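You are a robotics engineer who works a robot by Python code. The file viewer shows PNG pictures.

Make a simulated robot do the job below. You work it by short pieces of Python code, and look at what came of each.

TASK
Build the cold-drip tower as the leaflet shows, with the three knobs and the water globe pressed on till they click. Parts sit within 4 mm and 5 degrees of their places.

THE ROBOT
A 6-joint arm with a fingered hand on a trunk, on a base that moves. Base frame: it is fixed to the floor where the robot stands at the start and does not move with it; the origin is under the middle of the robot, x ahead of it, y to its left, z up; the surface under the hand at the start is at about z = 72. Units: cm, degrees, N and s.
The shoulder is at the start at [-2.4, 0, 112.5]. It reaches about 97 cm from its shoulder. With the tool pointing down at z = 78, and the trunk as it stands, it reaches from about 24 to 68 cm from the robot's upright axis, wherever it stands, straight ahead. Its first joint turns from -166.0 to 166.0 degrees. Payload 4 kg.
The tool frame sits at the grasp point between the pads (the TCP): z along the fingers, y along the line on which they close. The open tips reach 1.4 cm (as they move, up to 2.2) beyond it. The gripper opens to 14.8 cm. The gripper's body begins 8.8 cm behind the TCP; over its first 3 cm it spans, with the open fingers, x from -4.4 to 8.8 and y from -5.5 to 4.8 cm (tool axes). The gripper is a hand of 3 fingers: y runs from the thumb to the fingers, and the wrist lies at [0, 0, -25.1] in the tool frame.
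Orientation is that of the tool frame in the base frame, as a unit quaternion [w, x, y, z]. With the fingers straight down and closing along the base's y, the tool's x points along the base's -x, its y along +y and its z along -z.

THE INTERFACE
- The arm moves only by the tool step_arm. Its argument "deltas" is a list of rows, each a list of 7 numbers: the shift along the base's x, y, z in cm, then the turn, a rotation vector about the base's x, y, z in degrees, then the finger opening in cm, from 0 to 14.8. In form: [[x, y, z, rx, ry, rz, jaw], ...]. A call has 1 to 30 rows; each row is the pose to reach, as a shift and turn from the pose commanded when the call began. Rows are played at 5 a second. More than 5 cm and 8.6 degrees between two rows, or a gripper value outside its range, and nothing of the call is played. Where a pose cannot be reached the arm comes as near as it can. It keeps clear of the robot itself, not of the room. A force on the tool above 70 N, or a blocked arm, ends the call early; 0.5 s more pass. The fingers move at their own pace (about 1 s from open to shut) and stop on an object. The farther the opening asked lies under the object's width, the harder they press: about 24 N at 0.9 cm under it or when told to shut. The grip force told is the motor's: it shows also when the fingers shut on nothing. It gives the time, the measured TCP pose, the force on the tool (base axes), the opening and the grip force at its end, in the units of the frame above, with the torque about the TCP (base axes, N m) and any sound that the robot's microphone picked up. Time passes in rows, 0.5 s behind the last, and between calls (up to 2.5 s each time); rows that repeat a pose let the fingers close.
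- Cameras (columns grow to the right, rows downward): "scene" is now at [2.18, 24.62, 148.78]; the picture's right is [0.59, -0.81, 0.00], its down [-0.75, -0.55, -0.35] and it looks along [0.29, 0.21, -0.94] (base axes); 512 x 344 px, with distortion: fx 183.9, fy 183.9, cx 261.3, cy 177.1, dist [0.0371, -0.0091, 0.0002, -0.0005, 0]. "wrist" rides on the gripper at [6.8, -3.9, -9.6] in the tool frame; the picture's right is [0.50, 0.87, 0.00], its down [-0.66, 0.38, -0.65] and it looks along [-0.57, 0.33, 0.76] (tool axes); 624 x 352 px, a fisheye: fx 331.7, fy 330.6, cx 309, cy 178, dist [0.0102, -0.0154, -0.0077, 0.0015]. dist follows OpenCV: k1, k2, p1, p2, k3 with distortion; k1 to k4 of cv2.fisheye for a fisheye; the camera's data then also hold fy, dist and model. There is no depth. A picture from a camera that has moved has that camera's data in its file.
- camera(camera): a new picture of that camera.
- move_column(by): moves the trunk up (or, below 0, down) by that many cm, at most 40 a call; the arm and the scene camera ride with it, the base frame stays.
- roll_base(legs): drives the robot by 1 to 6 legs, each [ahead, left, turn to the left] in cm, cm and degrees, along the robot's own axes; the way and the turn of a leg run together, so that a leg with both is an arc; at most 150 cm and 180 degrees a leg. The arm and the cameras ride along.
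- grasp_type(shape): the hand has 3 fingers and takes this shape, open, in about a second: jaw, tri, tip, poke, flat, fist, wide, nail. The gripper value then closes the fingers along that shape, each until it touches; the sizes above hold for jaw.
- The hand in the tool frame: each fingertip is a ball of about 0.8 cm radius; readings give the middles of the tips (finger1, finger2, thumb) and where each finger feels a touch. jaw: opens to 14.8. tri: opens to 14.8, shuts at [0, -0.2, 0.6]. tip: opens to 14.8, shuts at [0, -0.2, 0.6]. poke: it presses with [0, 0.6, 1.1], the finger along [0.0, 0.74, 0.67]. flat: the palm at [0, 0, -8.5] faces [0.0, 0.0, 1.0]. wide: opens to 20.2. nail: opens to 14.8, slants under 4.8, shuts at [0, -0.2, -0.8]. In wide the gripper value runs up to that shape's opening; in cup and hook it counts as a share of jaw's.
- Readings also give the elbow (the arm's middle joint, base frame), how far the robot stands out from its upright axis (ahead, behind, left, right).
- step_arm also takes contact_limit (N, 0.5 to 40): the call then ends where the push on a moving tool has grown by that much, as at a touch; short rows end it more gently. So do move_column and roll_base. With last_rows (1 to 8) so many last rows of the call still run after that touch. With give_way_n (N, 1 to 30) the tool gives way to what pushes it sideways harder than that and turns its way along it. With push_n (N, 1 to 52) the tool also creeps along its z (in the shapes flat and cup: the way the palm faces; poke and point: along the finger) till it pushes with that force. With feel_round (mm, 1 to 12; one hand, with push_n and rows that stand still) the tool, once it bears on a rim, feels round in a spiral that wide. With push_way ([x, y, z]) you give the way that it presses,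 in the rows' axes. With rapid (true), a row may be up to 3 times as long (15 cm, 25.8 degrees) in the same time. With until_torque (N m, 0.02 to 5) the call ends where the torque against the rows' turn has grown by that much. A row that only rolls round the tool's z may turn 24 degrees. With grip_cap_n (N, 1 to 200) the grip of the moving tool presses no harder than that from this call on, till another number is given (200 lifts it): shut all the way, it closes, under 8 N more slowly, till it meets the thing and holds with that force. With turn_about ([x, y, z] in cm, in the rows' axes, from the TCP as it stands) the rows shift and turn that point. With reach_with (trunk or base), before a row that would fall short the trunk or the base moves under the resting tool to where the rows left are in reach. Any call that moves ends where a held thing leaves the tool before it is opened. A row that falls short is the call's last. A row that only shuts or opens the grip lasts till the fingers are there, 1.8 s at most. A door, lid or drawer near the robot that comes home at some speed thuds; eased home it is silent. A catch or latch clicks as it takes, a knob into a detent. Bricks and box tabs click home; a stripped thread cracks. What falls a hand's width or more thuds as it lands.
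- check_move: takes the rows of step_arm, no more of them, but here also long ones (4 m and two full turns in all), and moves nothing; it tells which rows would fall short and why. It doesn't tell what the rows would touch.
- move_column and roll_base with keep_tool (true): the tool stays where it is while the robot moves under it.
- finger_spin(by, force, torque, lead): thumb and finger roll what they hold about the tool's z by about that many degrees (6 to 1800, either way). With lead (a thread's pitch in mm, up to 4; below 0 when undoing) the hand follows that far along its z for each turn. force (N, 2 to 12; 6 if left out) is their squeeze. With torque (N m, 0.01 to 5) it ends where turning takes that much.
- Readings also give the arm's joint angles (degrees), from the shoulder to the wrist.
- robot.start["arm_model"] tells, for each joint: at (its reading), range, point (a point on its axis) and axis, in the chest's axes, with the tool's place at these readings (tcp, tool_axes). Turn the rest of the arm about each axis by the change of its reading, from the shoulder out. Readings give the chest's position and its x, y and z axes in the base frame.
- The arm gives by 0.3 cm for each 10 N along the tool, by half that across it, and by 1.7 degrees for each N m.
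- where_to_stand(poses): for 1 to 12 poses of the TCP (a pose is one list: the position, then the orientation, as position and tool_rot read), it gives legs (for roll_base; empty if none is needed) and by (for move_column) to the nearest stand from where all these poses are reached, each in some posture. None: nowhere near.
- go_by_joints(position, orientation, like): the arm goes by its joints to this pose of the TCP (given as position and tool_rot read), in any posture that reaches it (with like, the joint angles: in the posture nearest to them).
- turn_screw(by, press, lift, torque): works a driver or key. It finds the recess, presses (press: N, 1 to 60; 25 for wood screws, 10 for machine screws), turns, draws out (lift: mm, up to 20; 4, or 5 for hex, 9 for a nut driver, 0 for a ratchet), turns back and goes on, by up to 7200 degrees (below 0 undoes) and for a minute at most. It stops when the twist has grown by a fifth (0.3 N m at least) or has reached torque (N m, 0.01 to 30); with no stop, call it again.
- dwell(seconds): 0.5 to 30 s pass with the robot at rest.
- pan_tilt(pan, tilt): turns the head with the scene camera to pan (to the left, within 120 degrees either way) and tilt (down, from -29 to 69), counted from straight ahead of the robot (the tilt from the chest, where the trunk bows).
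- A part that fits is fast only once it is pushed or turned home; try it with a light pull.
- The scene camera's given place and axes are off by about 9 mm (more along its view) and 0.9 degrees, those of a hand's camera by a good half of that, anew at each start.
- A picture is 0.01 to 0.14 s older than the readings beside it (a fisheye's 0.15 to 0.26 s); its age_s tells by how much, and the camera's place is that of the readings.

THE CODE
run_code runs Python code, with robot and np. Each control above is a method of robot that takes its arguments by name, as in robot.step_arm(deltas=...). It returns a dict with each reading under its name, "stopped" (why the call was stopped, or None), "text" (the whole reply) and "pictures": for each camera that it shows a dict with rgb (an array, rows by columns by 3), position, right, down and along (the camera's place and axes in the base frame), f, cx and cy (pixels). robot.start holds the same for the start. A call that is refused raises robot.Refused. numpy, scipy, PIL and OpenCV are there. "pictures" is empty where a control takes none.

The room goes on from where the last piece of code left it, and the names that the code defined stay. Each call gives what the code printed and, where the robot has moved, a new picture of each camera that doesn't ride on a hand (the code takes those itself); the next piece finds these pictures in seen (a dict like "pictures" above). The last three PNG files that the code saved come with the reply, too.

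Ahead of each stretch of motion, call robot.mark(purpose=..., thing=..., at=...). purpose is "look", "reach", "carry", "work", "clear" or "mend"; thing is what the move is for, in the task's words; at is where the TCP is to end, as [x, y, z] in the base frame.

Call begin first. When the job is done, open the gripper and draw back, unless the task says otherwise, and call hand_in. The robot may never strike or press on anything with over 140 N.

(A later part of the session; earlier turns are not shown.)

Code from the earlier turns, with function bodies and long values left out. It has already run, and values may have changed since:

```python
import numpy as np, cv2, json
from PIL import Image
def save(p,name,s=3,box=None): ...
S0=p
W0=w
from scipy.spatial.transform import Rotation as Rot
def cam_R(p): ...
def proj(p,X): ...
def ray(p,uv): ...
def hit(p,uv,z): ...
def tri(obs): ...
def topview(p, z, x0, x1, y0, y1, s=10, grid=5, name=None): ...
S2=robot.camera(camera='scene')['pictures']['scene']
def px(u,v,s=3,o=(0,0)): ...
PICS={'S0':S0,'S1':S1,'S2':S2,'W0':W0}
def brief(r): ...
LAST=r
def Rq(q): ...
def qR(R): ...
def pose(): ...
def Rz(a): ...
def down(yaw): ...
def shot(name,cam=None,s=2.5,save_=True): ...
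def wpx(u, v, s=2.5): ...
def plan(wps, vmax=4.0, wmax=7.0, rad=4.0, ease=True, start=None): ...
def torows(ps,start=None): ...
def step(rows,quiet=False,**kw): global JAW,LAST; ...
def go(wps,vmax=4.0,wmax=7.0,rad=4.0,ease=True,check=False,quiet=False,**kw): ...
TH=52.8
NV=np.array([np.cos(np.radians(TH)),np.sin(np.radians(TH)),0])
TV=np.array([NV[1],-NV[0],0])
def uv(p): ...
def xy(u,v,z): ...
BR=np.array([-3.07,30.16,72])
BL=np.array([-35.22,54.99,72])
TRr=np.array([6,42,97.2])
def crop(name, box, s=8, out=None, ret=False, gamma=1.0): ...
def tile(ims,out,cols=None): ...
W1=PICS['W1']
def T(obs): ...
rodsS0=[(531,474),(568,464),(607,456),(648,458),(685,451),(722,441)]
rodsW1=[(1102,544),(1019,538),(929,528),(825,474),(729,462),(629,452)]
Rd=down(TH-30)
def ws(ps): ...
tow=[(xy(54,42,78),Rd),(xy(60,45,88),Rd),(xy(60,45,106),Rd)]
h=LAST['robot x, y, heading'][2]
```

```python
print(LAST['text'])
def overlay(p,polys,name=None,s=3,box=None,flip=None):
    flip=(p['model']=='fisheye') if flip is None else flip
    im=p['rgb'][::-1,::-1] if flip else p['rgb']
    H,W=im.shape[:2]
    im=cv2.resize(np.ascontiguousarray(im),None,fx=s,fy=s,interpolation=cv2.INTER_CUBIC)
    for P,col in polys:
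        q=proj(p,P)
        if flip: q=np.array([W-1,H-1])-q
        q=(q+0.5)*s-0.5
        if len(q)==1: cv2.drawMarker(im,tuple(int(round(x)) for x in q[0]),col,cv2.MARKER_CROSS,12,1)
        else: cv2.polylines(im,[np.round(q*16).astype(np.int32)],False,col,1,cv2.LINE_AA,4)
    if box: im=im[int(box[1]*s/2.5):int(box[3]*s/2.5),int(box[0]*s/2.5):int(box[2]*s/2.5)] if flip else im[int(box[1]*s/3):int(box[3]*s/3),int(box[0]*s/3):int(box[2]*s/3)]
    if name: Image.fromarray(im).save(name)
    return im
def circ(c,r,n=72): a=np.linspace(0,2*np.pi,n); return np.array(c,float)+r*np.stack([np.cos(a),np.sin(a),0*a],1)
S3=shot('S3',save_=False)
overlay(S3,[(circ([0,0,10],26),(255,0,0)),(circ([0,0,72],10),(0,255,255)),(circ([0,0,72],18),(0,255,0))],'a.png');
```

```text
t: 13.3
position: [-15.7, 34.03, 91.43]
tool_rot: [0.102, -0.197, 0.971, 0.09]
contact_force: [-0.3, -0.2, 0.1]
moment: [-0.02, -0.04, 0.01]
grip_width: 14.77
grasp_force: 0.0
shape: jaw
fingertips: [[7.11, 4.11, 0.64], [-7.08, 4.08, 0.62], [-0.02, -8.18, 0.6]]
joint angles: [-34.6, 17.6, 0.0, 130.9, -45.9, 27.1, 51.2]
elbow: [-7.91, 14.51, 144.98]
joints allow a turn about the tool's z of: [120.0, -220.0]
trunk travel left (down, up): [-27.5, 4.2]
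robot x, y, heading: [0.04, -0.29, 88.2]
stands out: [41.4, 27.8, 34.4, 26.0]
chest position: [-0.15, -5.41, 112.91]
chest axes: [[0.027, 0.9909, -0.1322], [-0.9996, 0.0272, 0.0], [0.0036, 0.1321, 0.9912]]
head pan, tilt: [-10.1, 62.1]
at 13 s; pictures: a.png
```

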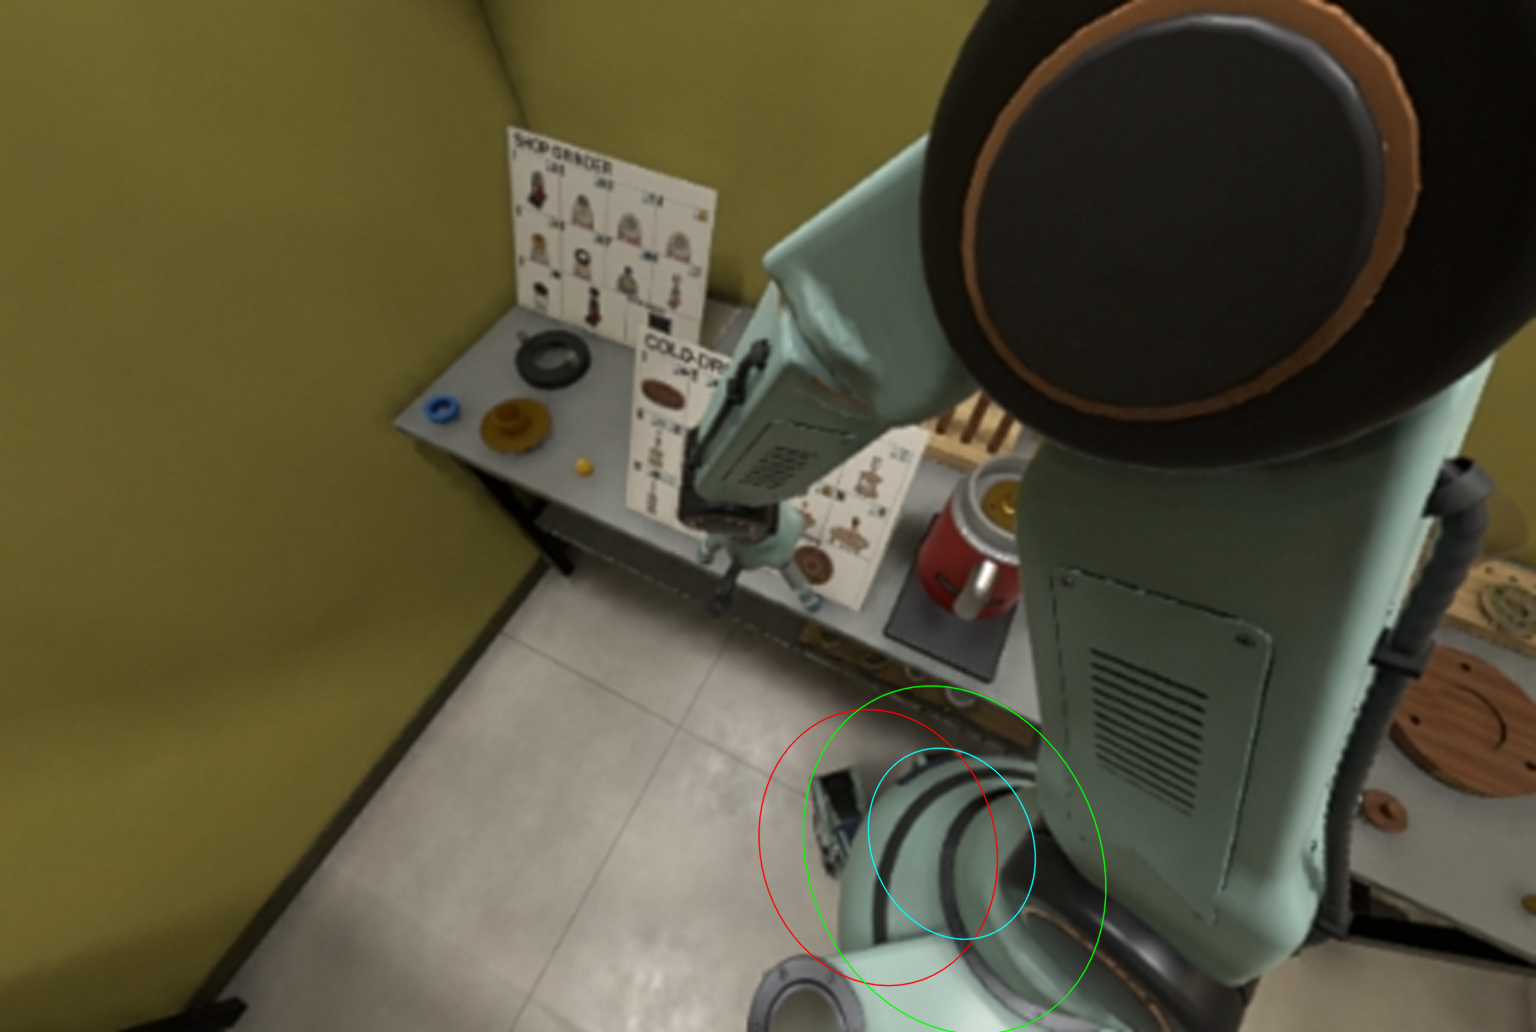

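```python
def base(legs,**kw):
    global LAST
    r=robot.roll_base(legs=[[float(x) for x in l] for l in legs],**kw); LAST=r; brief(r); x,y,h=r['robot x, y, heading']; print('base uv',uv([x,y,0]),h); return r
def mark(purpose,thing,at): robot.mark(purpose=purpose,thing=thing,at=[round(float(x),2) for x in at])
mark('reach','flask',xy(37,37,81))
go([(xy(-31,22,110),down(TH-30+35.4+10))])
x,y,h=LAST['robot x, y, heading']
d=xy(10,3,0)-np.array([x,y,0])
base([[0,0,TH-h],[d@NV,-d@TV,0]])
print(uv(LAST['position']))
shot('W5');
```

```text
{'t': 15.5, 'stopped': None, 'position': [-11.31, 36.34, 109.91], 'tool_rot': [0.003, -0.559, 0.829, 0.003], 'contact_force': [0.0, 0.6, 0.3], 'moment': [0.02, 0.0, 0.0], 'grip_width': 14.77, 'grasp_force': 0.1}
  | joint angles: [-19.5, -0.1, 0.0, 113.3, -3.2, 59.2, -48.6]
  | joints allow a turn about the tool's z of: [220.0, -120.0]
  | robot x, y, heading: [0.04, -0.29, 88.2]
{'t': 19.0, 'stopped': None, 'position': [21.01, 32.96, 109.9], 'tool_rot': [0.004, -0.285, 0.959, 0.002], 'contact_force': [-0.1, 0.6, -0.4], 'moment': [0.03, 0.04, 0.0], 'grip_width': 14.77, 'grasp_force': 0.0}
  | joint angles: [-19.5, -0.1, 0.0, 113.3, -3.3, 59.2, -48.5]
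  | robot x, y, heading: [9.1, -3.47, 53.7]
base uv [9.35 2.74 0.  ] 53.7
[ -3.19  38.96 109.9 ]
at 19 s; pictures: scene, W5.png
```

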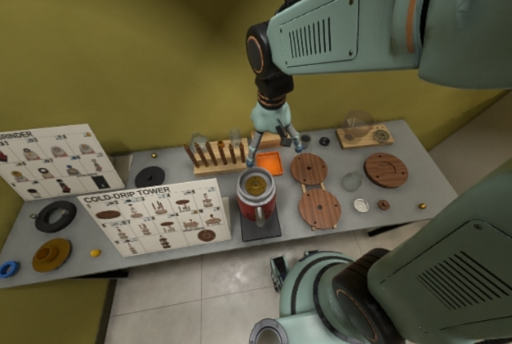

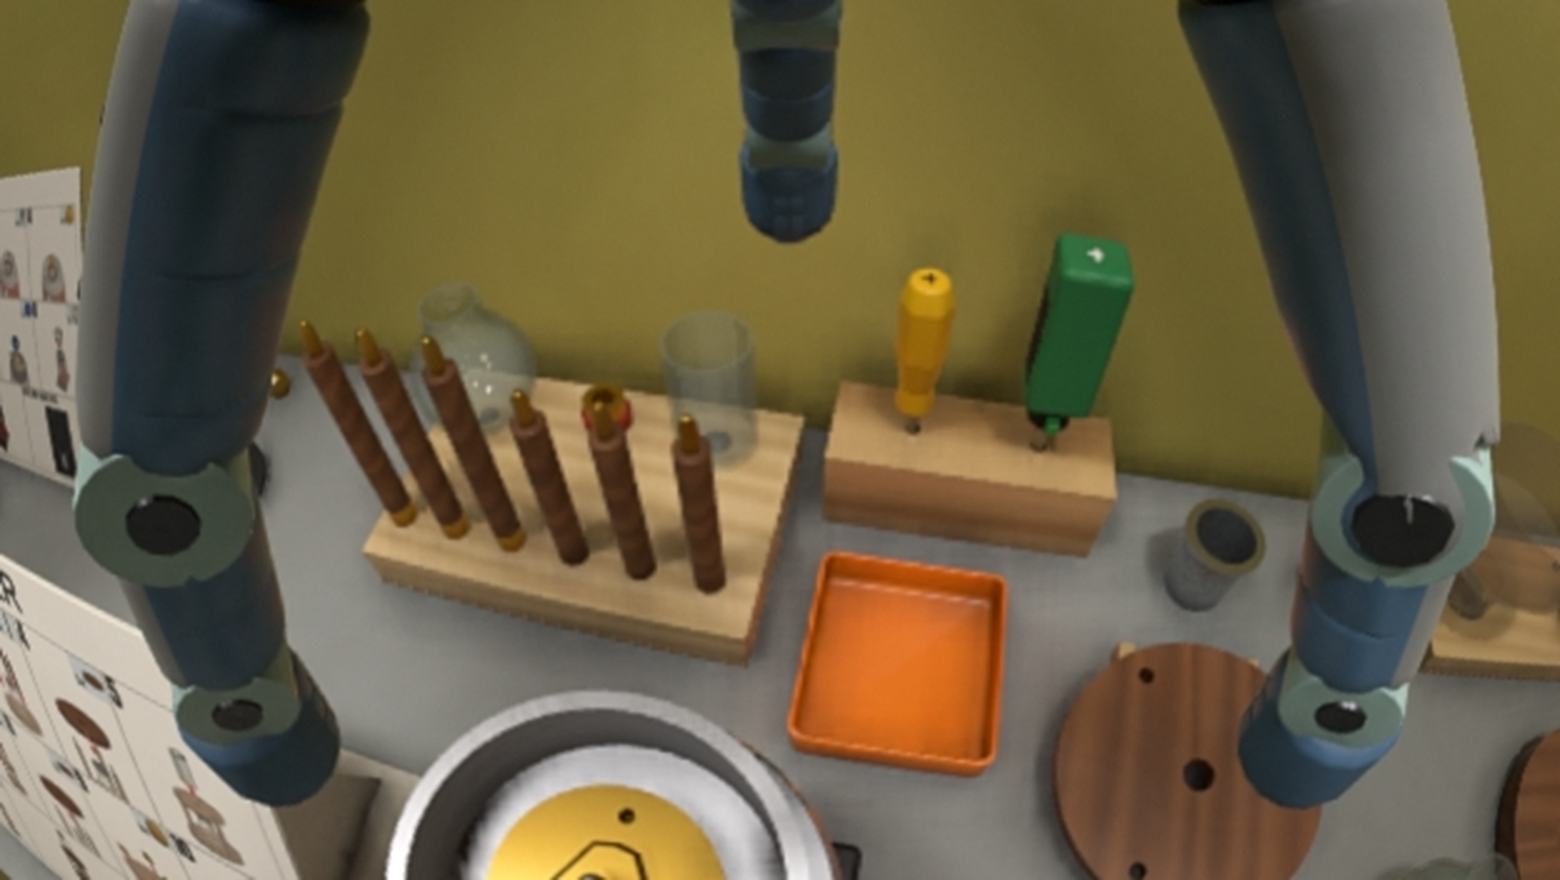

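```python
shot('S5',save_=False)
def look(a): return down(TH+a-30)   # a: camera's looking direction, degrees left of the table normal
mark('reach','flask',xy(37,37,81))
go([(xy(17,33,103),look(0))]); shot('W6')
go([(xy(33,33,95),look(-45))]); shot('W7');
```

```text
{'t': 20.9, 'stopped': None, 'position': [33.55, 16.15, 102.9], 'tool_rot': [0.001, -0.197, 0.98, 0.001], 'contact_force': [1.0, -0.3, 0.2], 'moment': [-0.03, -0.02, -0.01], 'grip_width': 14.77, 'grasp_force': 0.0}
  | joint angles: [14.9, -4.1, 0.0, 131.6, 2.8, 45.0, -76.0]
  | joints allow a turn about the tool's z of: [240.0, -90.0]
  | robot x, y, heading: [9.12, -3.48, 53.7]
{'t': 23.1, 'stopped': None, 'position': [46.23, 6.32, 95.17], 'tool_rot': [-0.004, 0.193, 0.981, 0.0], 'contact_force': [-0.2, 0.2, 0.0], 'moment': [-0.02, -0.02, -0.02], 'grip_width': 14.77, 'grasp_force': 0.1}
  | joint angles: [38.1, 14.9, 0.0, 123.7, 8.3, 36.2, -58.9]
  | joints allow a turn about the tool's z of: [230.0, -110.0]
  | robot x, y, heading: [9.12, -3.48, 53.7]
at 23 s; pictures: scene, W6.png, W7.png
```

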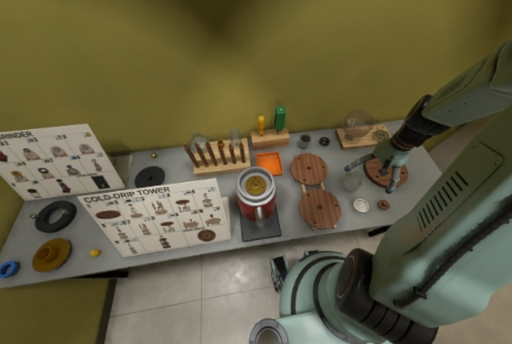

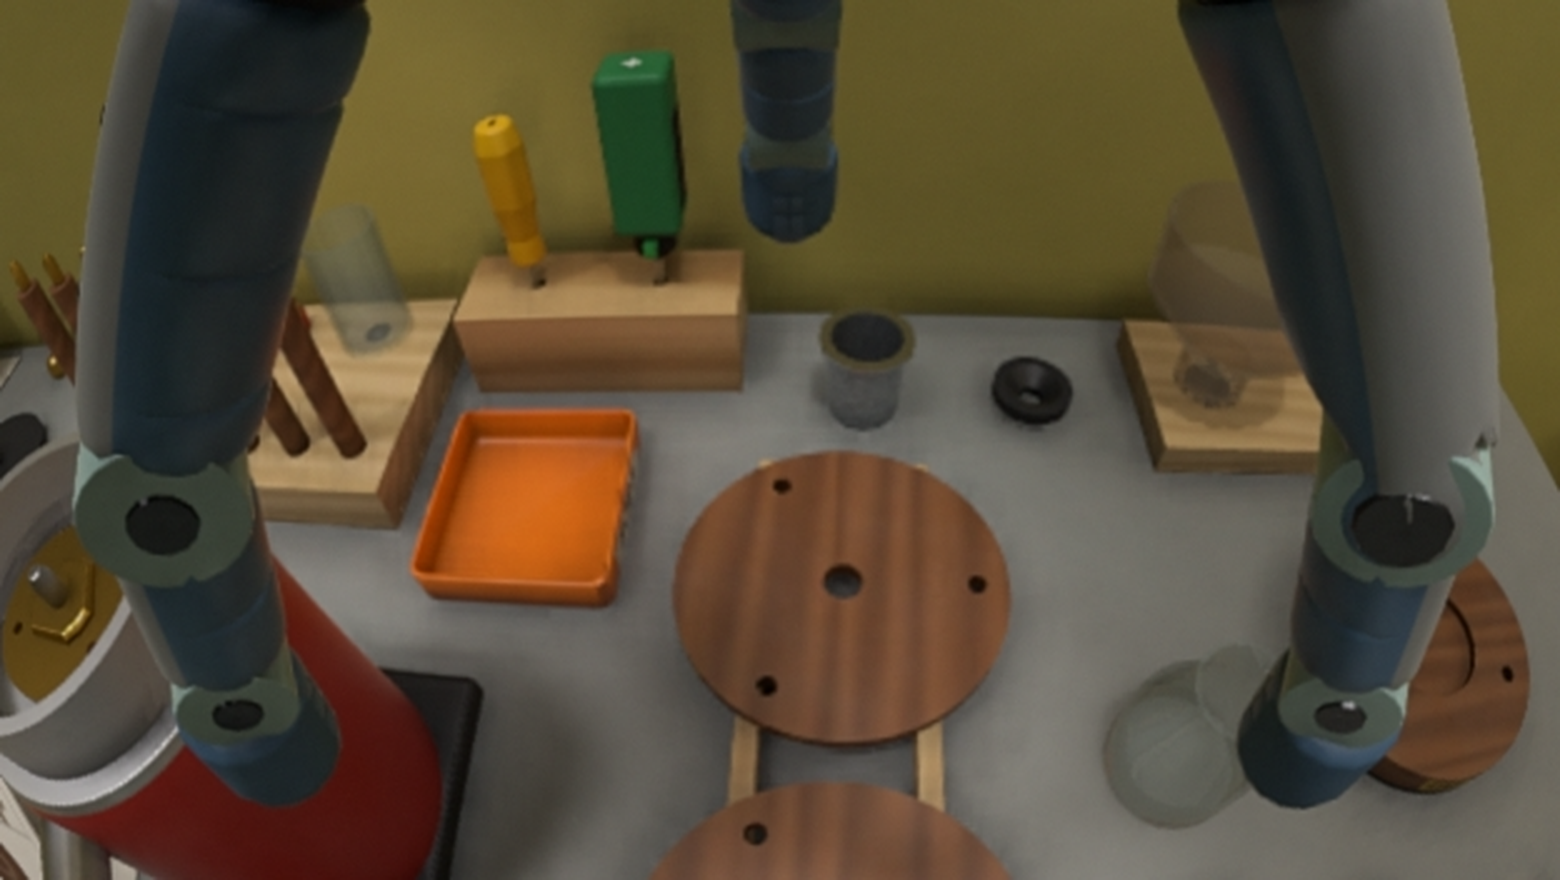

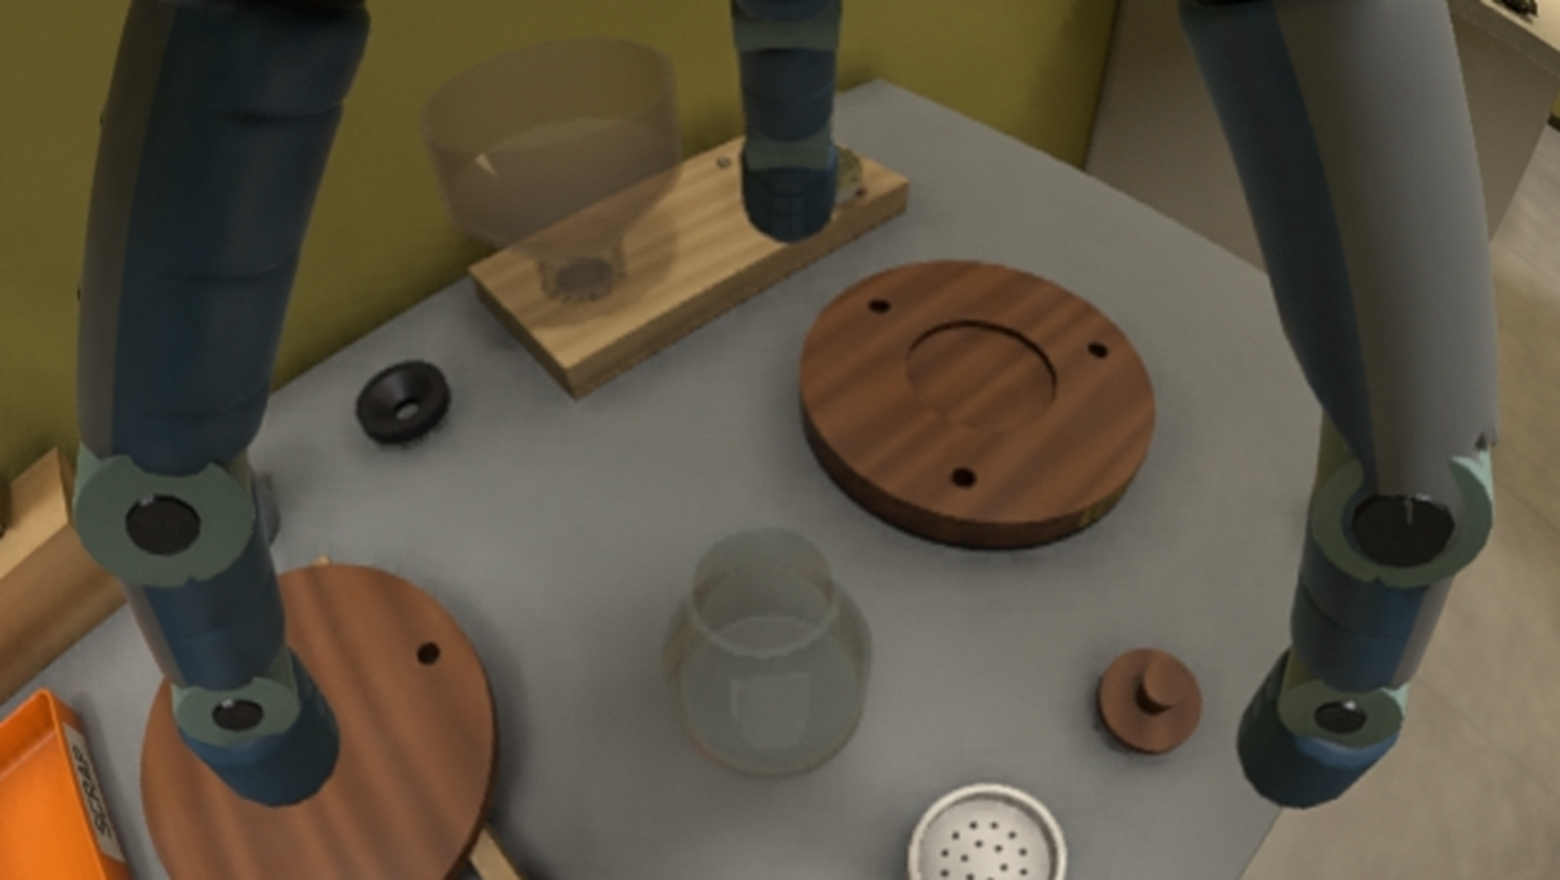

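```python
from scipy.optimize import least_squares
def blob(name,u,v,r=7):
    # centre of a dark hole near (u,v) of the turned picture; returns raw px
    p=PICS[name]; c=wpx(u,v) if name[0]=='W' else px(u,v)
    g=p['rgb'][...,0].astype(float)
    for it in range(3):
        x0,y0=int(round(c[0])),int(round(c[1]))
        ys,xs=np.mgrid[max(0,y0-r):min(g.shape[0],y0+r+1),max(0,x0-r):min(g.shape[1],x0+r+1)]
        pa=g[ys,xs]; d=np.hypot(xs-c[0],ys-c[1])
        bg=np.median(pa[(d>r-1.5)&(d<=r+0.5)]); lo=np.percentile(pa[d<r-1],8)
        w=np.clip(((bg-pa)/(bg-lo)-0.25)/0.5,0,1)*(d<r)
        c=np.array([(w*xs).sum(),(w*ys).sum()])/w.sum()
    return c
CAL=np.zeros(6)
def cc(p,cal=None):
    if isinstance(p,str): p=PICS[p]
    cal=CAL if cal is None else cal
    if p['model']!='fisheye': return p
    R=cam_R(p); q=dict(p)
    q['position']=np.array(p['position'])+R.T@cal[:3]
    R2=Rot.from_rotvec(np.radians(cal[3:6])).as_matrix()@R
    q['right'],q['down'],q['along']=R2
    return q
OBS={}
def ob(pt,name,c,w=1.0): OBS.setdefault(pt,{})[name]=(np.array(c,float),w)
for pt,l in {'fA':[('W5',1147,675),('W6',782,486)],'fB':[('W5',1137,871),('W6',766,686)],'fC':[('W6',978,584),('W7',429,654)],'bR':[('W6',1508,674),('W7',1098,350)]}.items():
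    for n,u,v in l: ob(pt,n,blob(n,u,v),2.0 if v<860 else 1)
man={'fO':[('W5',1199,774),('W6',843,581)],'green':[('W5',1096,255),('W6',631,63)],'yellow':[('W5',931,278),('W6',492,122)],
'tb1':[('W5',826,456),('W6',455,320)],'tb2':[('W5',1115,497),('W6',745,315)],'tb3':[('W5',841,380),('W6',481,258)],'tb4':[('W5',1112,420),('W6',744,251)],'tb5':[('W5',824,520),('W6',479,389)],'tb6':[('W5',1090,554),('W6',742,389)],
'rk1':[('W5',747,664),('W6',397,529)],'rk2':[('W5',805,416),('W6',458,299)],'basket':[('W5',1225,538),('W6',867,338)],
'hb1':[('W6',1159,445),('W7',567,372)],'hb2':[('W6',1155,471),('W7',576,398)],'hb3':[('W6',1123,319),('W7',470,268)],'fun':[('W6',1032,384),('W7',402,396)]}
for pt,l in man.items():
    for n,u,v in l: ob(pt,n,wpx(u,v),0.8)
# leaflet features between W3 and W4 and W2 by matching in a rectified view
def leafview(p,s=16):
    ex=TV; ey=(TRr-BR)-((TRr-BR)@TV)*TV; ey/=np.linalg.norm(ey)
    jj,ii=np.meshgrid(np.arange(41*s),np.arange(30*s))
    X=BL+ex*(jj/s)[...,None]+ey*(30-ii/s)[...,None]
    m=proj(p,X.reshape(-1,3)).reshape(30*s,41*s,2).astype(np.float32)
    return cv2.remap(p['rgb'],m[...,0],m[...,1],cv2.INTER_CUBIC),m
LV={n:leafview(PICS[n]) for n in ('W2','W3','W4')}
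tile([LV[n][0] for n in LV],'a.png',2)
def fing(name,cal=None):
    p=PICS[name]; r=p['r']; R=Rq(r['tool_rot']); P=np.array(r['position']); out=[]
    q=cc(p,cal)
    for f in r['fingertips']:
        c=P+R.apply(f); d=c-q['position']; d/=np.linalg.norm(d); a=np.cross(d,[0,0,1.]);a/=np.linalg.norm(a);b=np.cross(d,a); t=np.linspace(0,2*np.pi,40)[:,None]
        out.append((c+0.8*(np.cos(t)*a+np.sin(t)*b),(255,255,0)))
    out.append(([P],(255,0,0)))
    return out
overlay(cc('W7'),fing('W7'),'b.png',2.5);
```

```text
at 23 s; pictures: a.png, b.png
```

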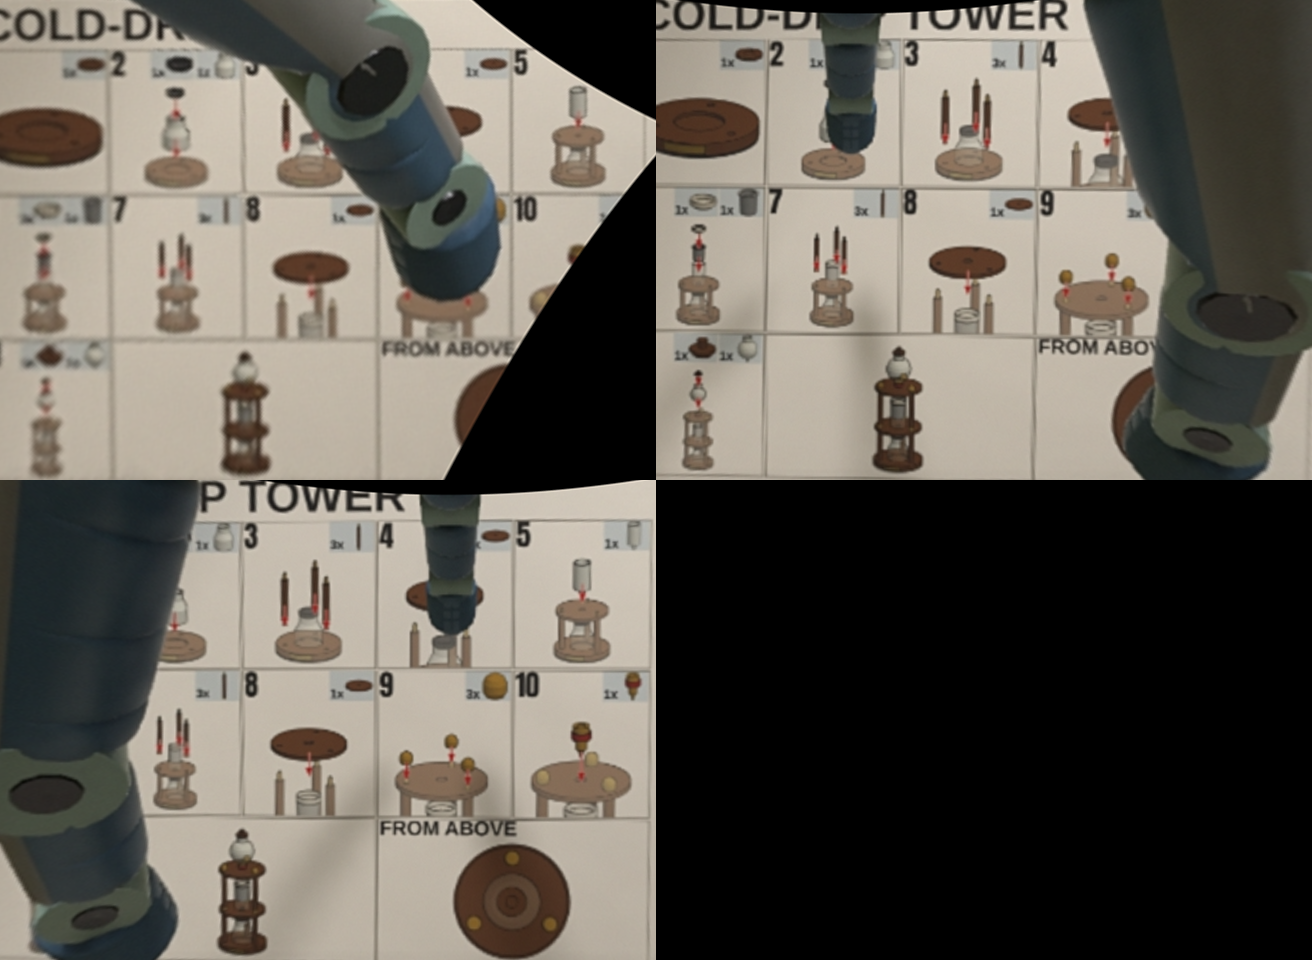

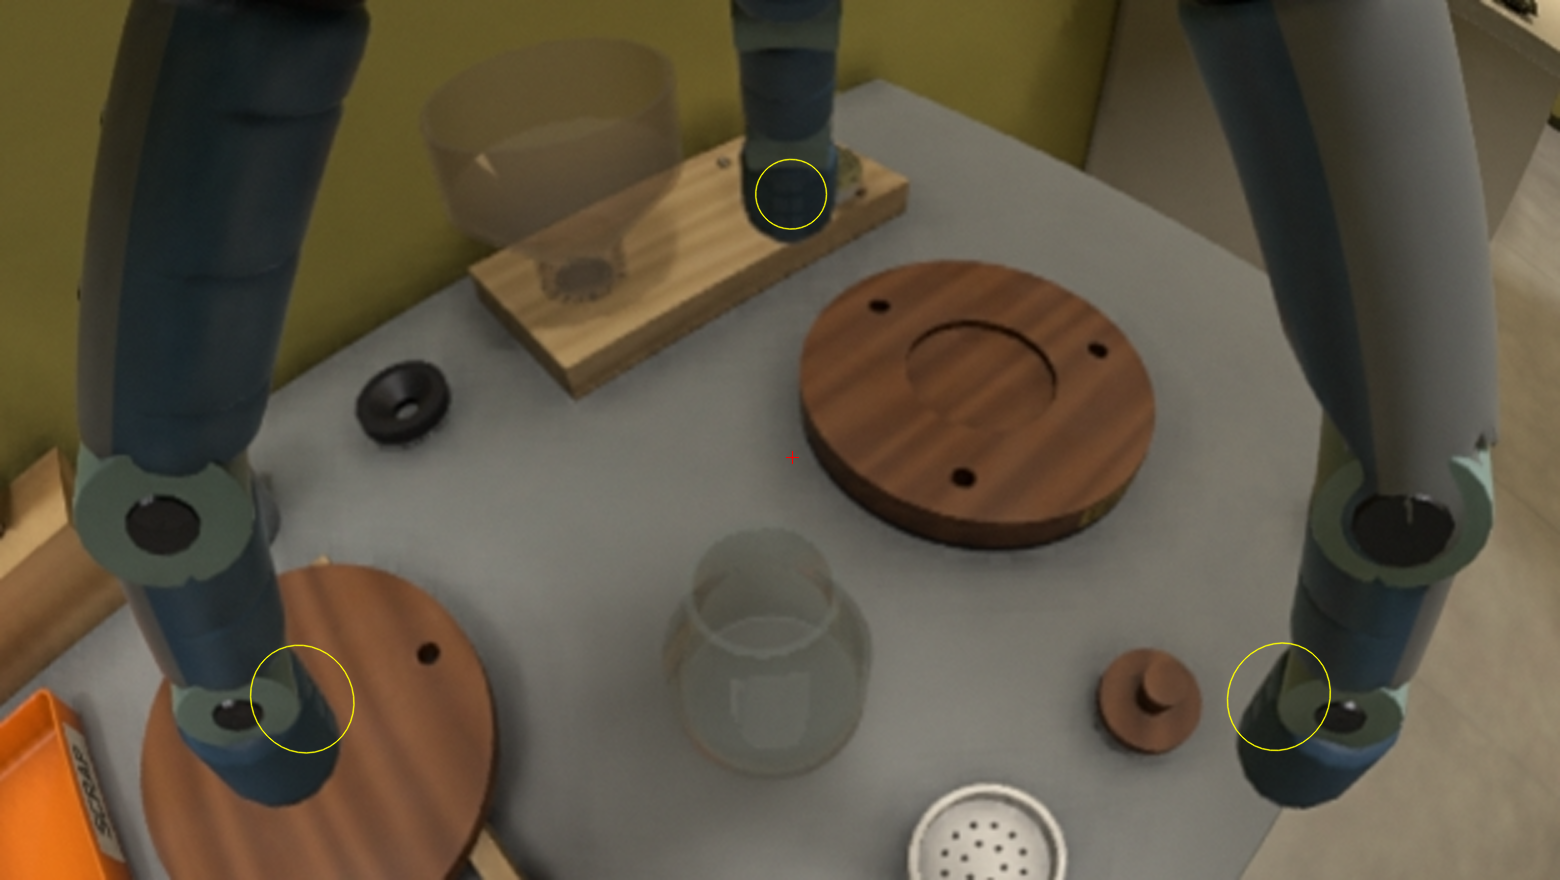

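```python
def gray(im): return cv2.cvtColor(im,cv2.COLOR_RGB2GRAY).astype(np.float32)
def match(A,B,c,h=16,sr=26):
    x,y=c; t=A[y-h:y+h+1,x-h:x+h+1]
    x0,y0=max(0,x-h-sr),max(0,y-h-sr); s=B[y0:y+h+sr+1,x0:x+h+sr+1]
    if t.shape!=(2*h+1,2*h+1) or min(s.shape)<2*h+5: return None
    m=cv2.matchTemplate(s,t,cv2.TM_CCOEFF_NORMED); _,mx,_,(i,j)=cv2.minMaxLoc(m)
    if mx<0.9 or i in(0,m.shape[1]-1) or j in (0,m.shape[0]-1): return None
    dx=(m[j,i-1]-m[j,i+1])/(2*(m[j,i-1]-2*m[j,i]+m[j,i+1])); dy=(m[j-1,i]-m[j+1,i])/(2*(m[j-1,i]-2*m[j,i]+m[j+1,i]))
    return np.array([x0+i+h+dx,y0+j+h+dy])
def samp(m,c): return np.array([cv2.getRectSubPix(np.ascontiguousarray(m[...,k]),(1,1),(float(c[0]),float(c[1])))[0,0] for k in (0,1)])
G={n:gray(LV[n][0]) for n in LV}
k=0
for ref in ('W3','W4'):
    cs=cv2.goodFeaturesToTrack(G[ref],60,0.02,28).reshape(-1,2).astype(int)
    for c in cs:
        if np.median(G[ref][max(0,c[1]-16):c[1]+17,max(0,c[0]-16):c[0]+17])<100 or np.percentile(LV[ref][0][max(0,c[1]-16):c[1]+17,max(0,c[0]-16):c[0]+17,0].astype(int)-LV[ref][0][max(0,c[1]-16):c[1]+17,max(0,c[0]-16):c[0]+17,2],2)<-3: continue
        got={ref:samp(LV[ref][1],c)}
        for n in LV:
            if n!=ref:
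                m=match(G[ref],G[n],c)
                if m is not None: got[n]=samp(LV[n][1],m)
        if len(got)>=2:
            for n in got: ob(f'L{k}',n,got[n],1.5)
            k+=1
print(k)
PTS={}
def BA(names=None,sp=0.03,sr=0.05,verbose=True,extra=None):
    global CAL,PTS,PC
    pts=[k for k in OBS if len(OBS[k])>=2]
    views=sorted({n for k in pts for n in OBS[k]})
    X0=np.array([tri([(cc(n),c) for n,(c,w) in OBS[k].items()])[0] for k in pts])
    idx={n:[(i,OBS[k][n]) for i,k in enumerate(pts) if n in OBS[k]] for n in views}
    I={n:np.array([i for i,_ in idx[n]]) for n in views}; C={n:np.array([o[0] for _,o in idx[n]]) for n in views}; Wt={n:np.array([o[1] for _,o in idx[n]])[:,None] for n in views}
    nv=len(views)
    def res(x,raw=False):
        cal=x[:6]; pv=x[6:6+6*nv].reshape(nv,6); X=x[6+6*nv:].reshape(-1,3); out=[];rw={}
        for j,n in enumerate(views):
            e=proj(cc(n,cal+pv[j]),X[I[n]])-C[n]; rw[n]=e; out.append((e*Wt[n]*1.5).ravel())
        if raw: return rw
        out.append(cal/np.array([.4,.4,.4,.5,.5,.5])); out.append((pv/np.array([sp]*3+[sr]*3)).ravel())
        if extra: out.append(extra(dict(zip(pts,X)),cal))
        return np.concatenate(out)
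    x0=np.concatenate([CAL,np.zeros(6*nv),X0.ravel()])
    s=least_squares(res,x0,loss='soft_l1',f_scale=1.5,max_nfev=40)
    CAL=s.x[:6].copy(); PTS=dict(zip(pts,s.x[6+6*nv:].reshape(-1,3))); PC=dict(zip(views,s.x[6:6+6*nv].reshape(nv,6)))
    cov=np.linalg.inv(s.jac.T@s.jac)
    print('CAL',np.round(CAL,3),'+-',np.round(np.sqrt(np.diag(cov))[:6],3),'cost',round(s.cost,1))
    rw=res(s.x,True)
    if verbose:
        for n in views: print(n,len(rw[n]),'rms',np.round(np.sqrt((rw[n]**2).mean()),2),np.round(PC[n],2))
BA()
for k in PTS:
    if k[0]!='L': print(k,uv(PTS[k]))
overlay(cc('W7'),fing('W7'),'b.png',2.5);
```

```text
69
CAL [ 0.244  0.03  -0.431  0.931  0.056 -0.236] +- [0.113 0.293 0.253 0.144 0.158 0.129] cost 33.8
W2 44 rms 0.18 [ 0.    0.03 -0.02  0.07  0.05  0.  ]
W3 65 rms 0.12 [-0.08 -0.03  0.01 -0.05  0.04  0.12]
W4 54 rms 0.11 [ 0.06  0.    0.01 -0.01 -0.07 -0.05]
W5 14 rms 0.25 [-0.    0.    0.   -0.    0.    0.02]
W6 20 rms 0.37 [ 0.01 -0.01  0.01 -0.04 -0.03 -0.02]
W7 6 rms 0.44 [-0.    0.01 -0.    0.04  0.   -0.01]
fA [16.5  55.07 75.  ]
fB [15.72 42.41 74.88]
fC [26.46 46.74 77.33]
bR [47.53 33.72 87.84]
fO [19.8  48.59 74.89]
green [ 8.24 68.94 95.25]
yellow [-0.55 68.84 92.19]
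tb1 [-5.65 66.28 78.86]
tb2 [14.09 66.73 78.13]
tb3 [-5.61 73.28 79.02]
tb4 [13.95 72.57 79.32]
tb5 [-5.44 65.74 72.64]
tb6 [13.78 65.66 72.54]
rk1 [-8.7  54.01 71.68]
rk2 [-7.95 72.13 76.11]
basket [21.88 64.14 78.39]
hb1 [40.72 57.55 75.32]
hb2 [39.98 55.72 75.1 ]
hb3 [41.13 68.72 76.45]
fun [33.06 62.99 75.34]
at 23 s; pictures: b.png
```

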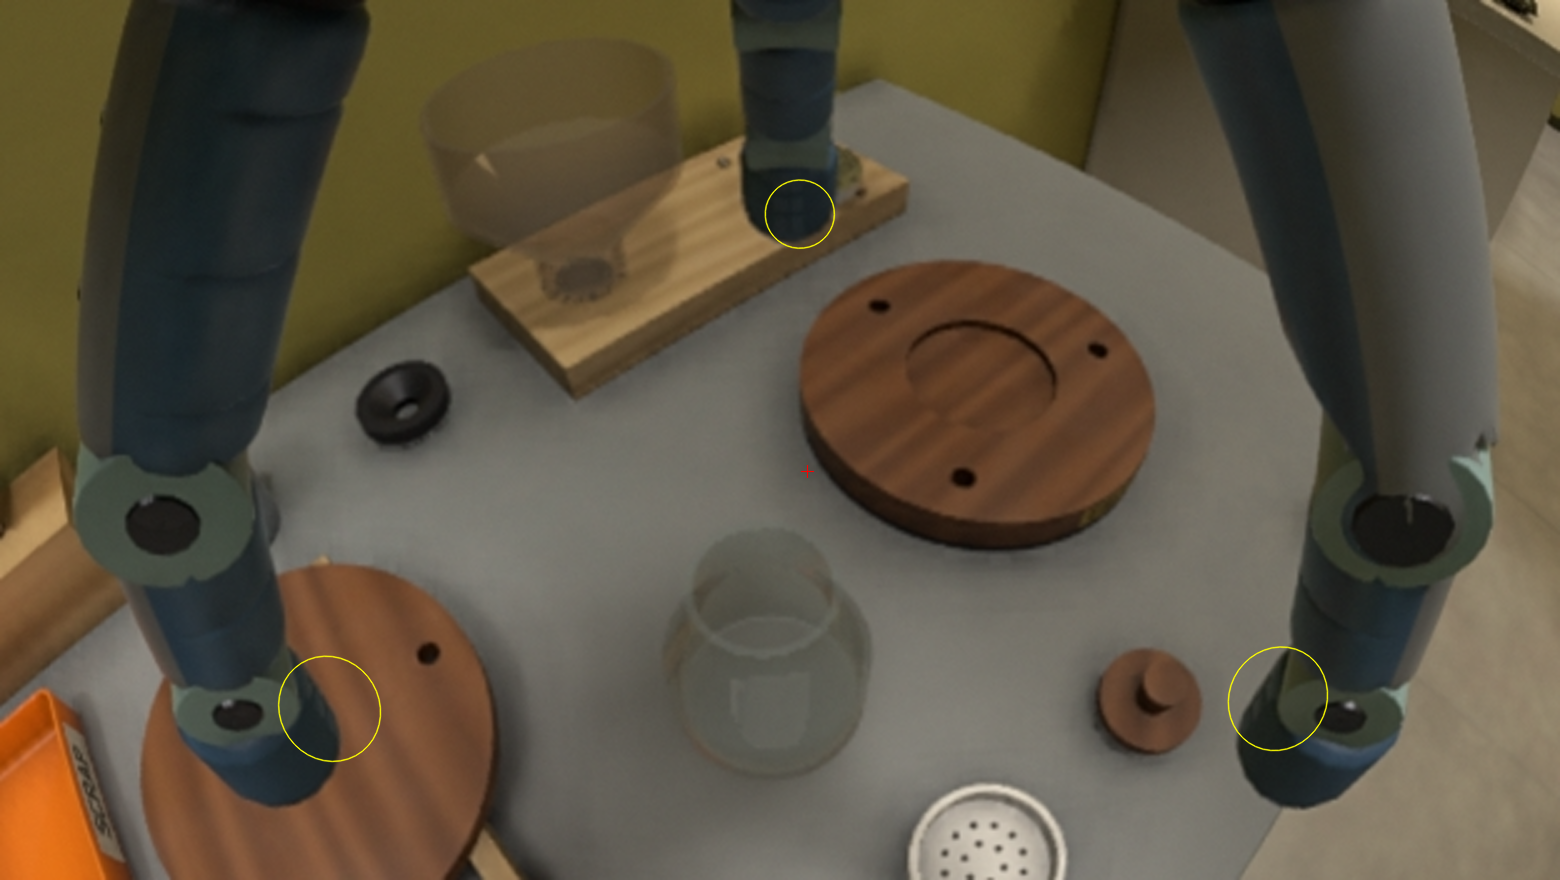

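```python
del OBS['bR']
def fitc(name,pts,z,raw=False):
    p=cc(name); X=hit(p,np.array([q if raw else (wpx(*q) if name[0]=='W' else px(*q)) for q in pts]),z)
    A=np.c_[2*X[:,:2],np.ones(len(X))]; s=np.linalg.lstsq(A,(X[:,:2]**2).sum(1),rcond=None)[0]
    c=np.array([s[0],s[1],z]); r=np.sqrt(s[2]+s[0]**2+s[1]**2); return c,r
c,r=fitc('W7',[(680,700),(700,748),(770,775),(840,750),(866,700)],72.3); print('flask bottom',uv(c),r)
for z in (79,80,81,82,83):
    c,r=fitc('W7',[(690,597),(712,547),(765,527),(818,548),(838,597),(815,640),(765,657),(712,640)],z); print('flask rim',uv(c),r)
for z in (74,74.5,75):
    c,r=fitc('W7',[(799,380),(850,285),(950,260),(1080,295),(1154,400),(1110,490),(990,524),(860,480)],z); print('base',uv(c),r)
c,r=fitc('W7',[(830,478),(900,530),(990,549),(1080,530)],72); print('base bottom',uv(c),r)
c,r=fitc('W7',[(905,370),(925,335),(970,321),(1030,340),(1057,385)],74.5); print('recess',uv(c),r)
c,r=fitc('W6',[(1104,755),(1120,800),(1170,827),(1220,812),(1125,700)],72.3); print('flask bottom W6',uv(c),r)
tile([crop('W7',(630,490,910,800),6),crop('W6',(1070,590,1350,860),6)],'a.png')
```

```text
flask bottom [36.83 38.18 72.3 ] 4.00712621744054
flask rim [37.4  39.03 79.  ] 2.742065070017328
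flask rim [37.01 38.59 80.  ] 2.6374418994407867
flask rim [36.62 38.15 81.  ] 2.5328187288636084
flask rim [36.22 37.71 82.  ] 2.428195558287022
flask rim [35.83 37.27 83.  ] 2.3235723877092602
base [57.16 42.55 74.  ] 10.125529961119204
base [56.67 42.31 74.5 ] 9.963308468142273
base [56.19 42.07 75.  ] 9.80108697516579
base bottom [56.53 42.24 72.  ] 9.669775158351582
recess [56.68 42.17 74.5 ] 4.172258882302833
flask bottom W6 [37.7  38.19 72.3 ] 4.23590300048758
at 23 s; pictures: a.png
```

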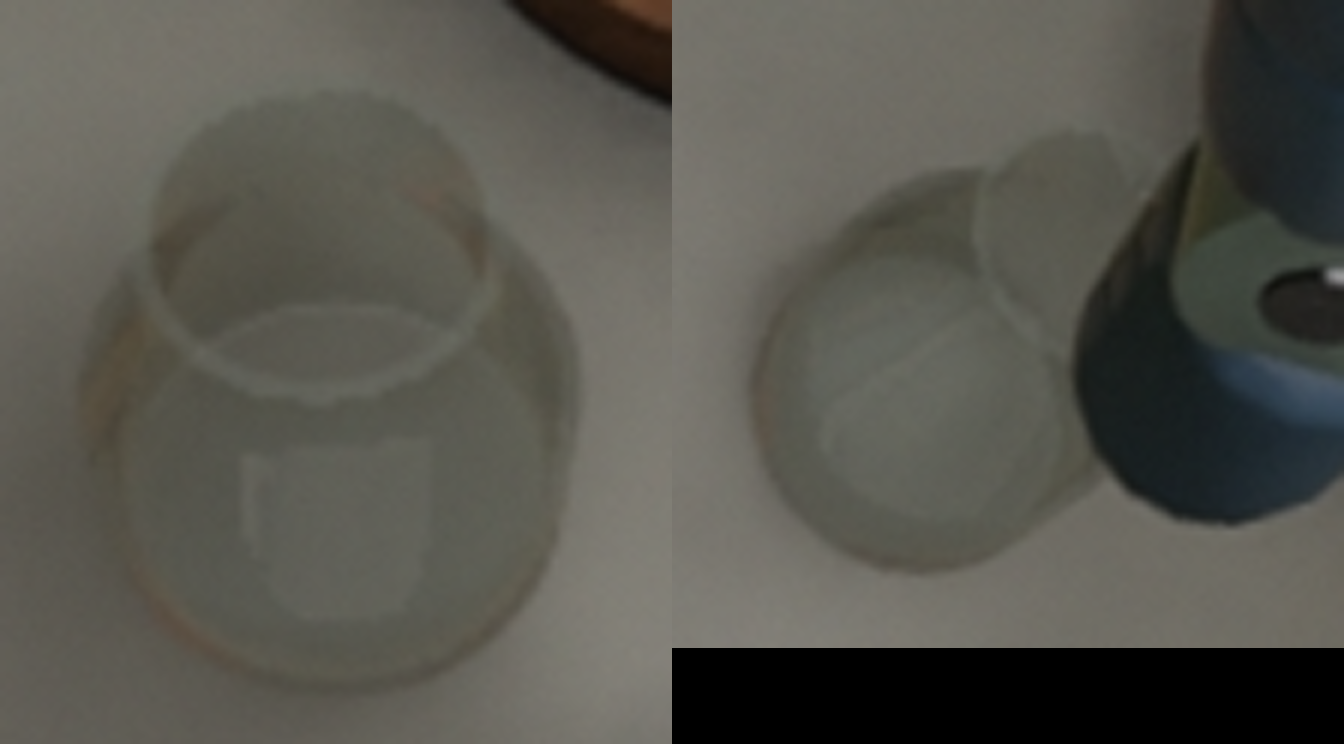

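```python
mark('reach','flask',xy(37,38.2,75.9))
go([(xy(37,38.2,85),look(-90),10.8)]); shot('W8');
overlay(cc('W8'),[(circ(xy(36.8,38.2,72.3),4),(255,0,0)),(circ(xy(36.8,38.2,80.7),2.55),(255,0,0)),(circ(xy(56.6,42.3,74.5),9.96),(255,0,0))]+fing('W8'),'a.png',2.5);
```

```text
{'t': 25.5, 'stopped': None, 'position': [52.49, 8.11, 85.04], 'tool_rot': [0.004, 0.554, 0.833, -0.001], 'contact_force': [0.2, 0.9, -0.3], 'moment': [0.01, 0.03, 0.03], 'grip_width': 10.41, 'grasp_force': 0.0}
  | joint angles: [36.6, 33.7, 0.0, 112.4, 8.5, 28.0, -13.3]
  | joints allow a turn about the tool's z of: [180.0, -160.0]
  | robot x, y, heading: [9.12, -3.48, 53.7]
at 26 s; pictures: scene, W8.png, a.png
```

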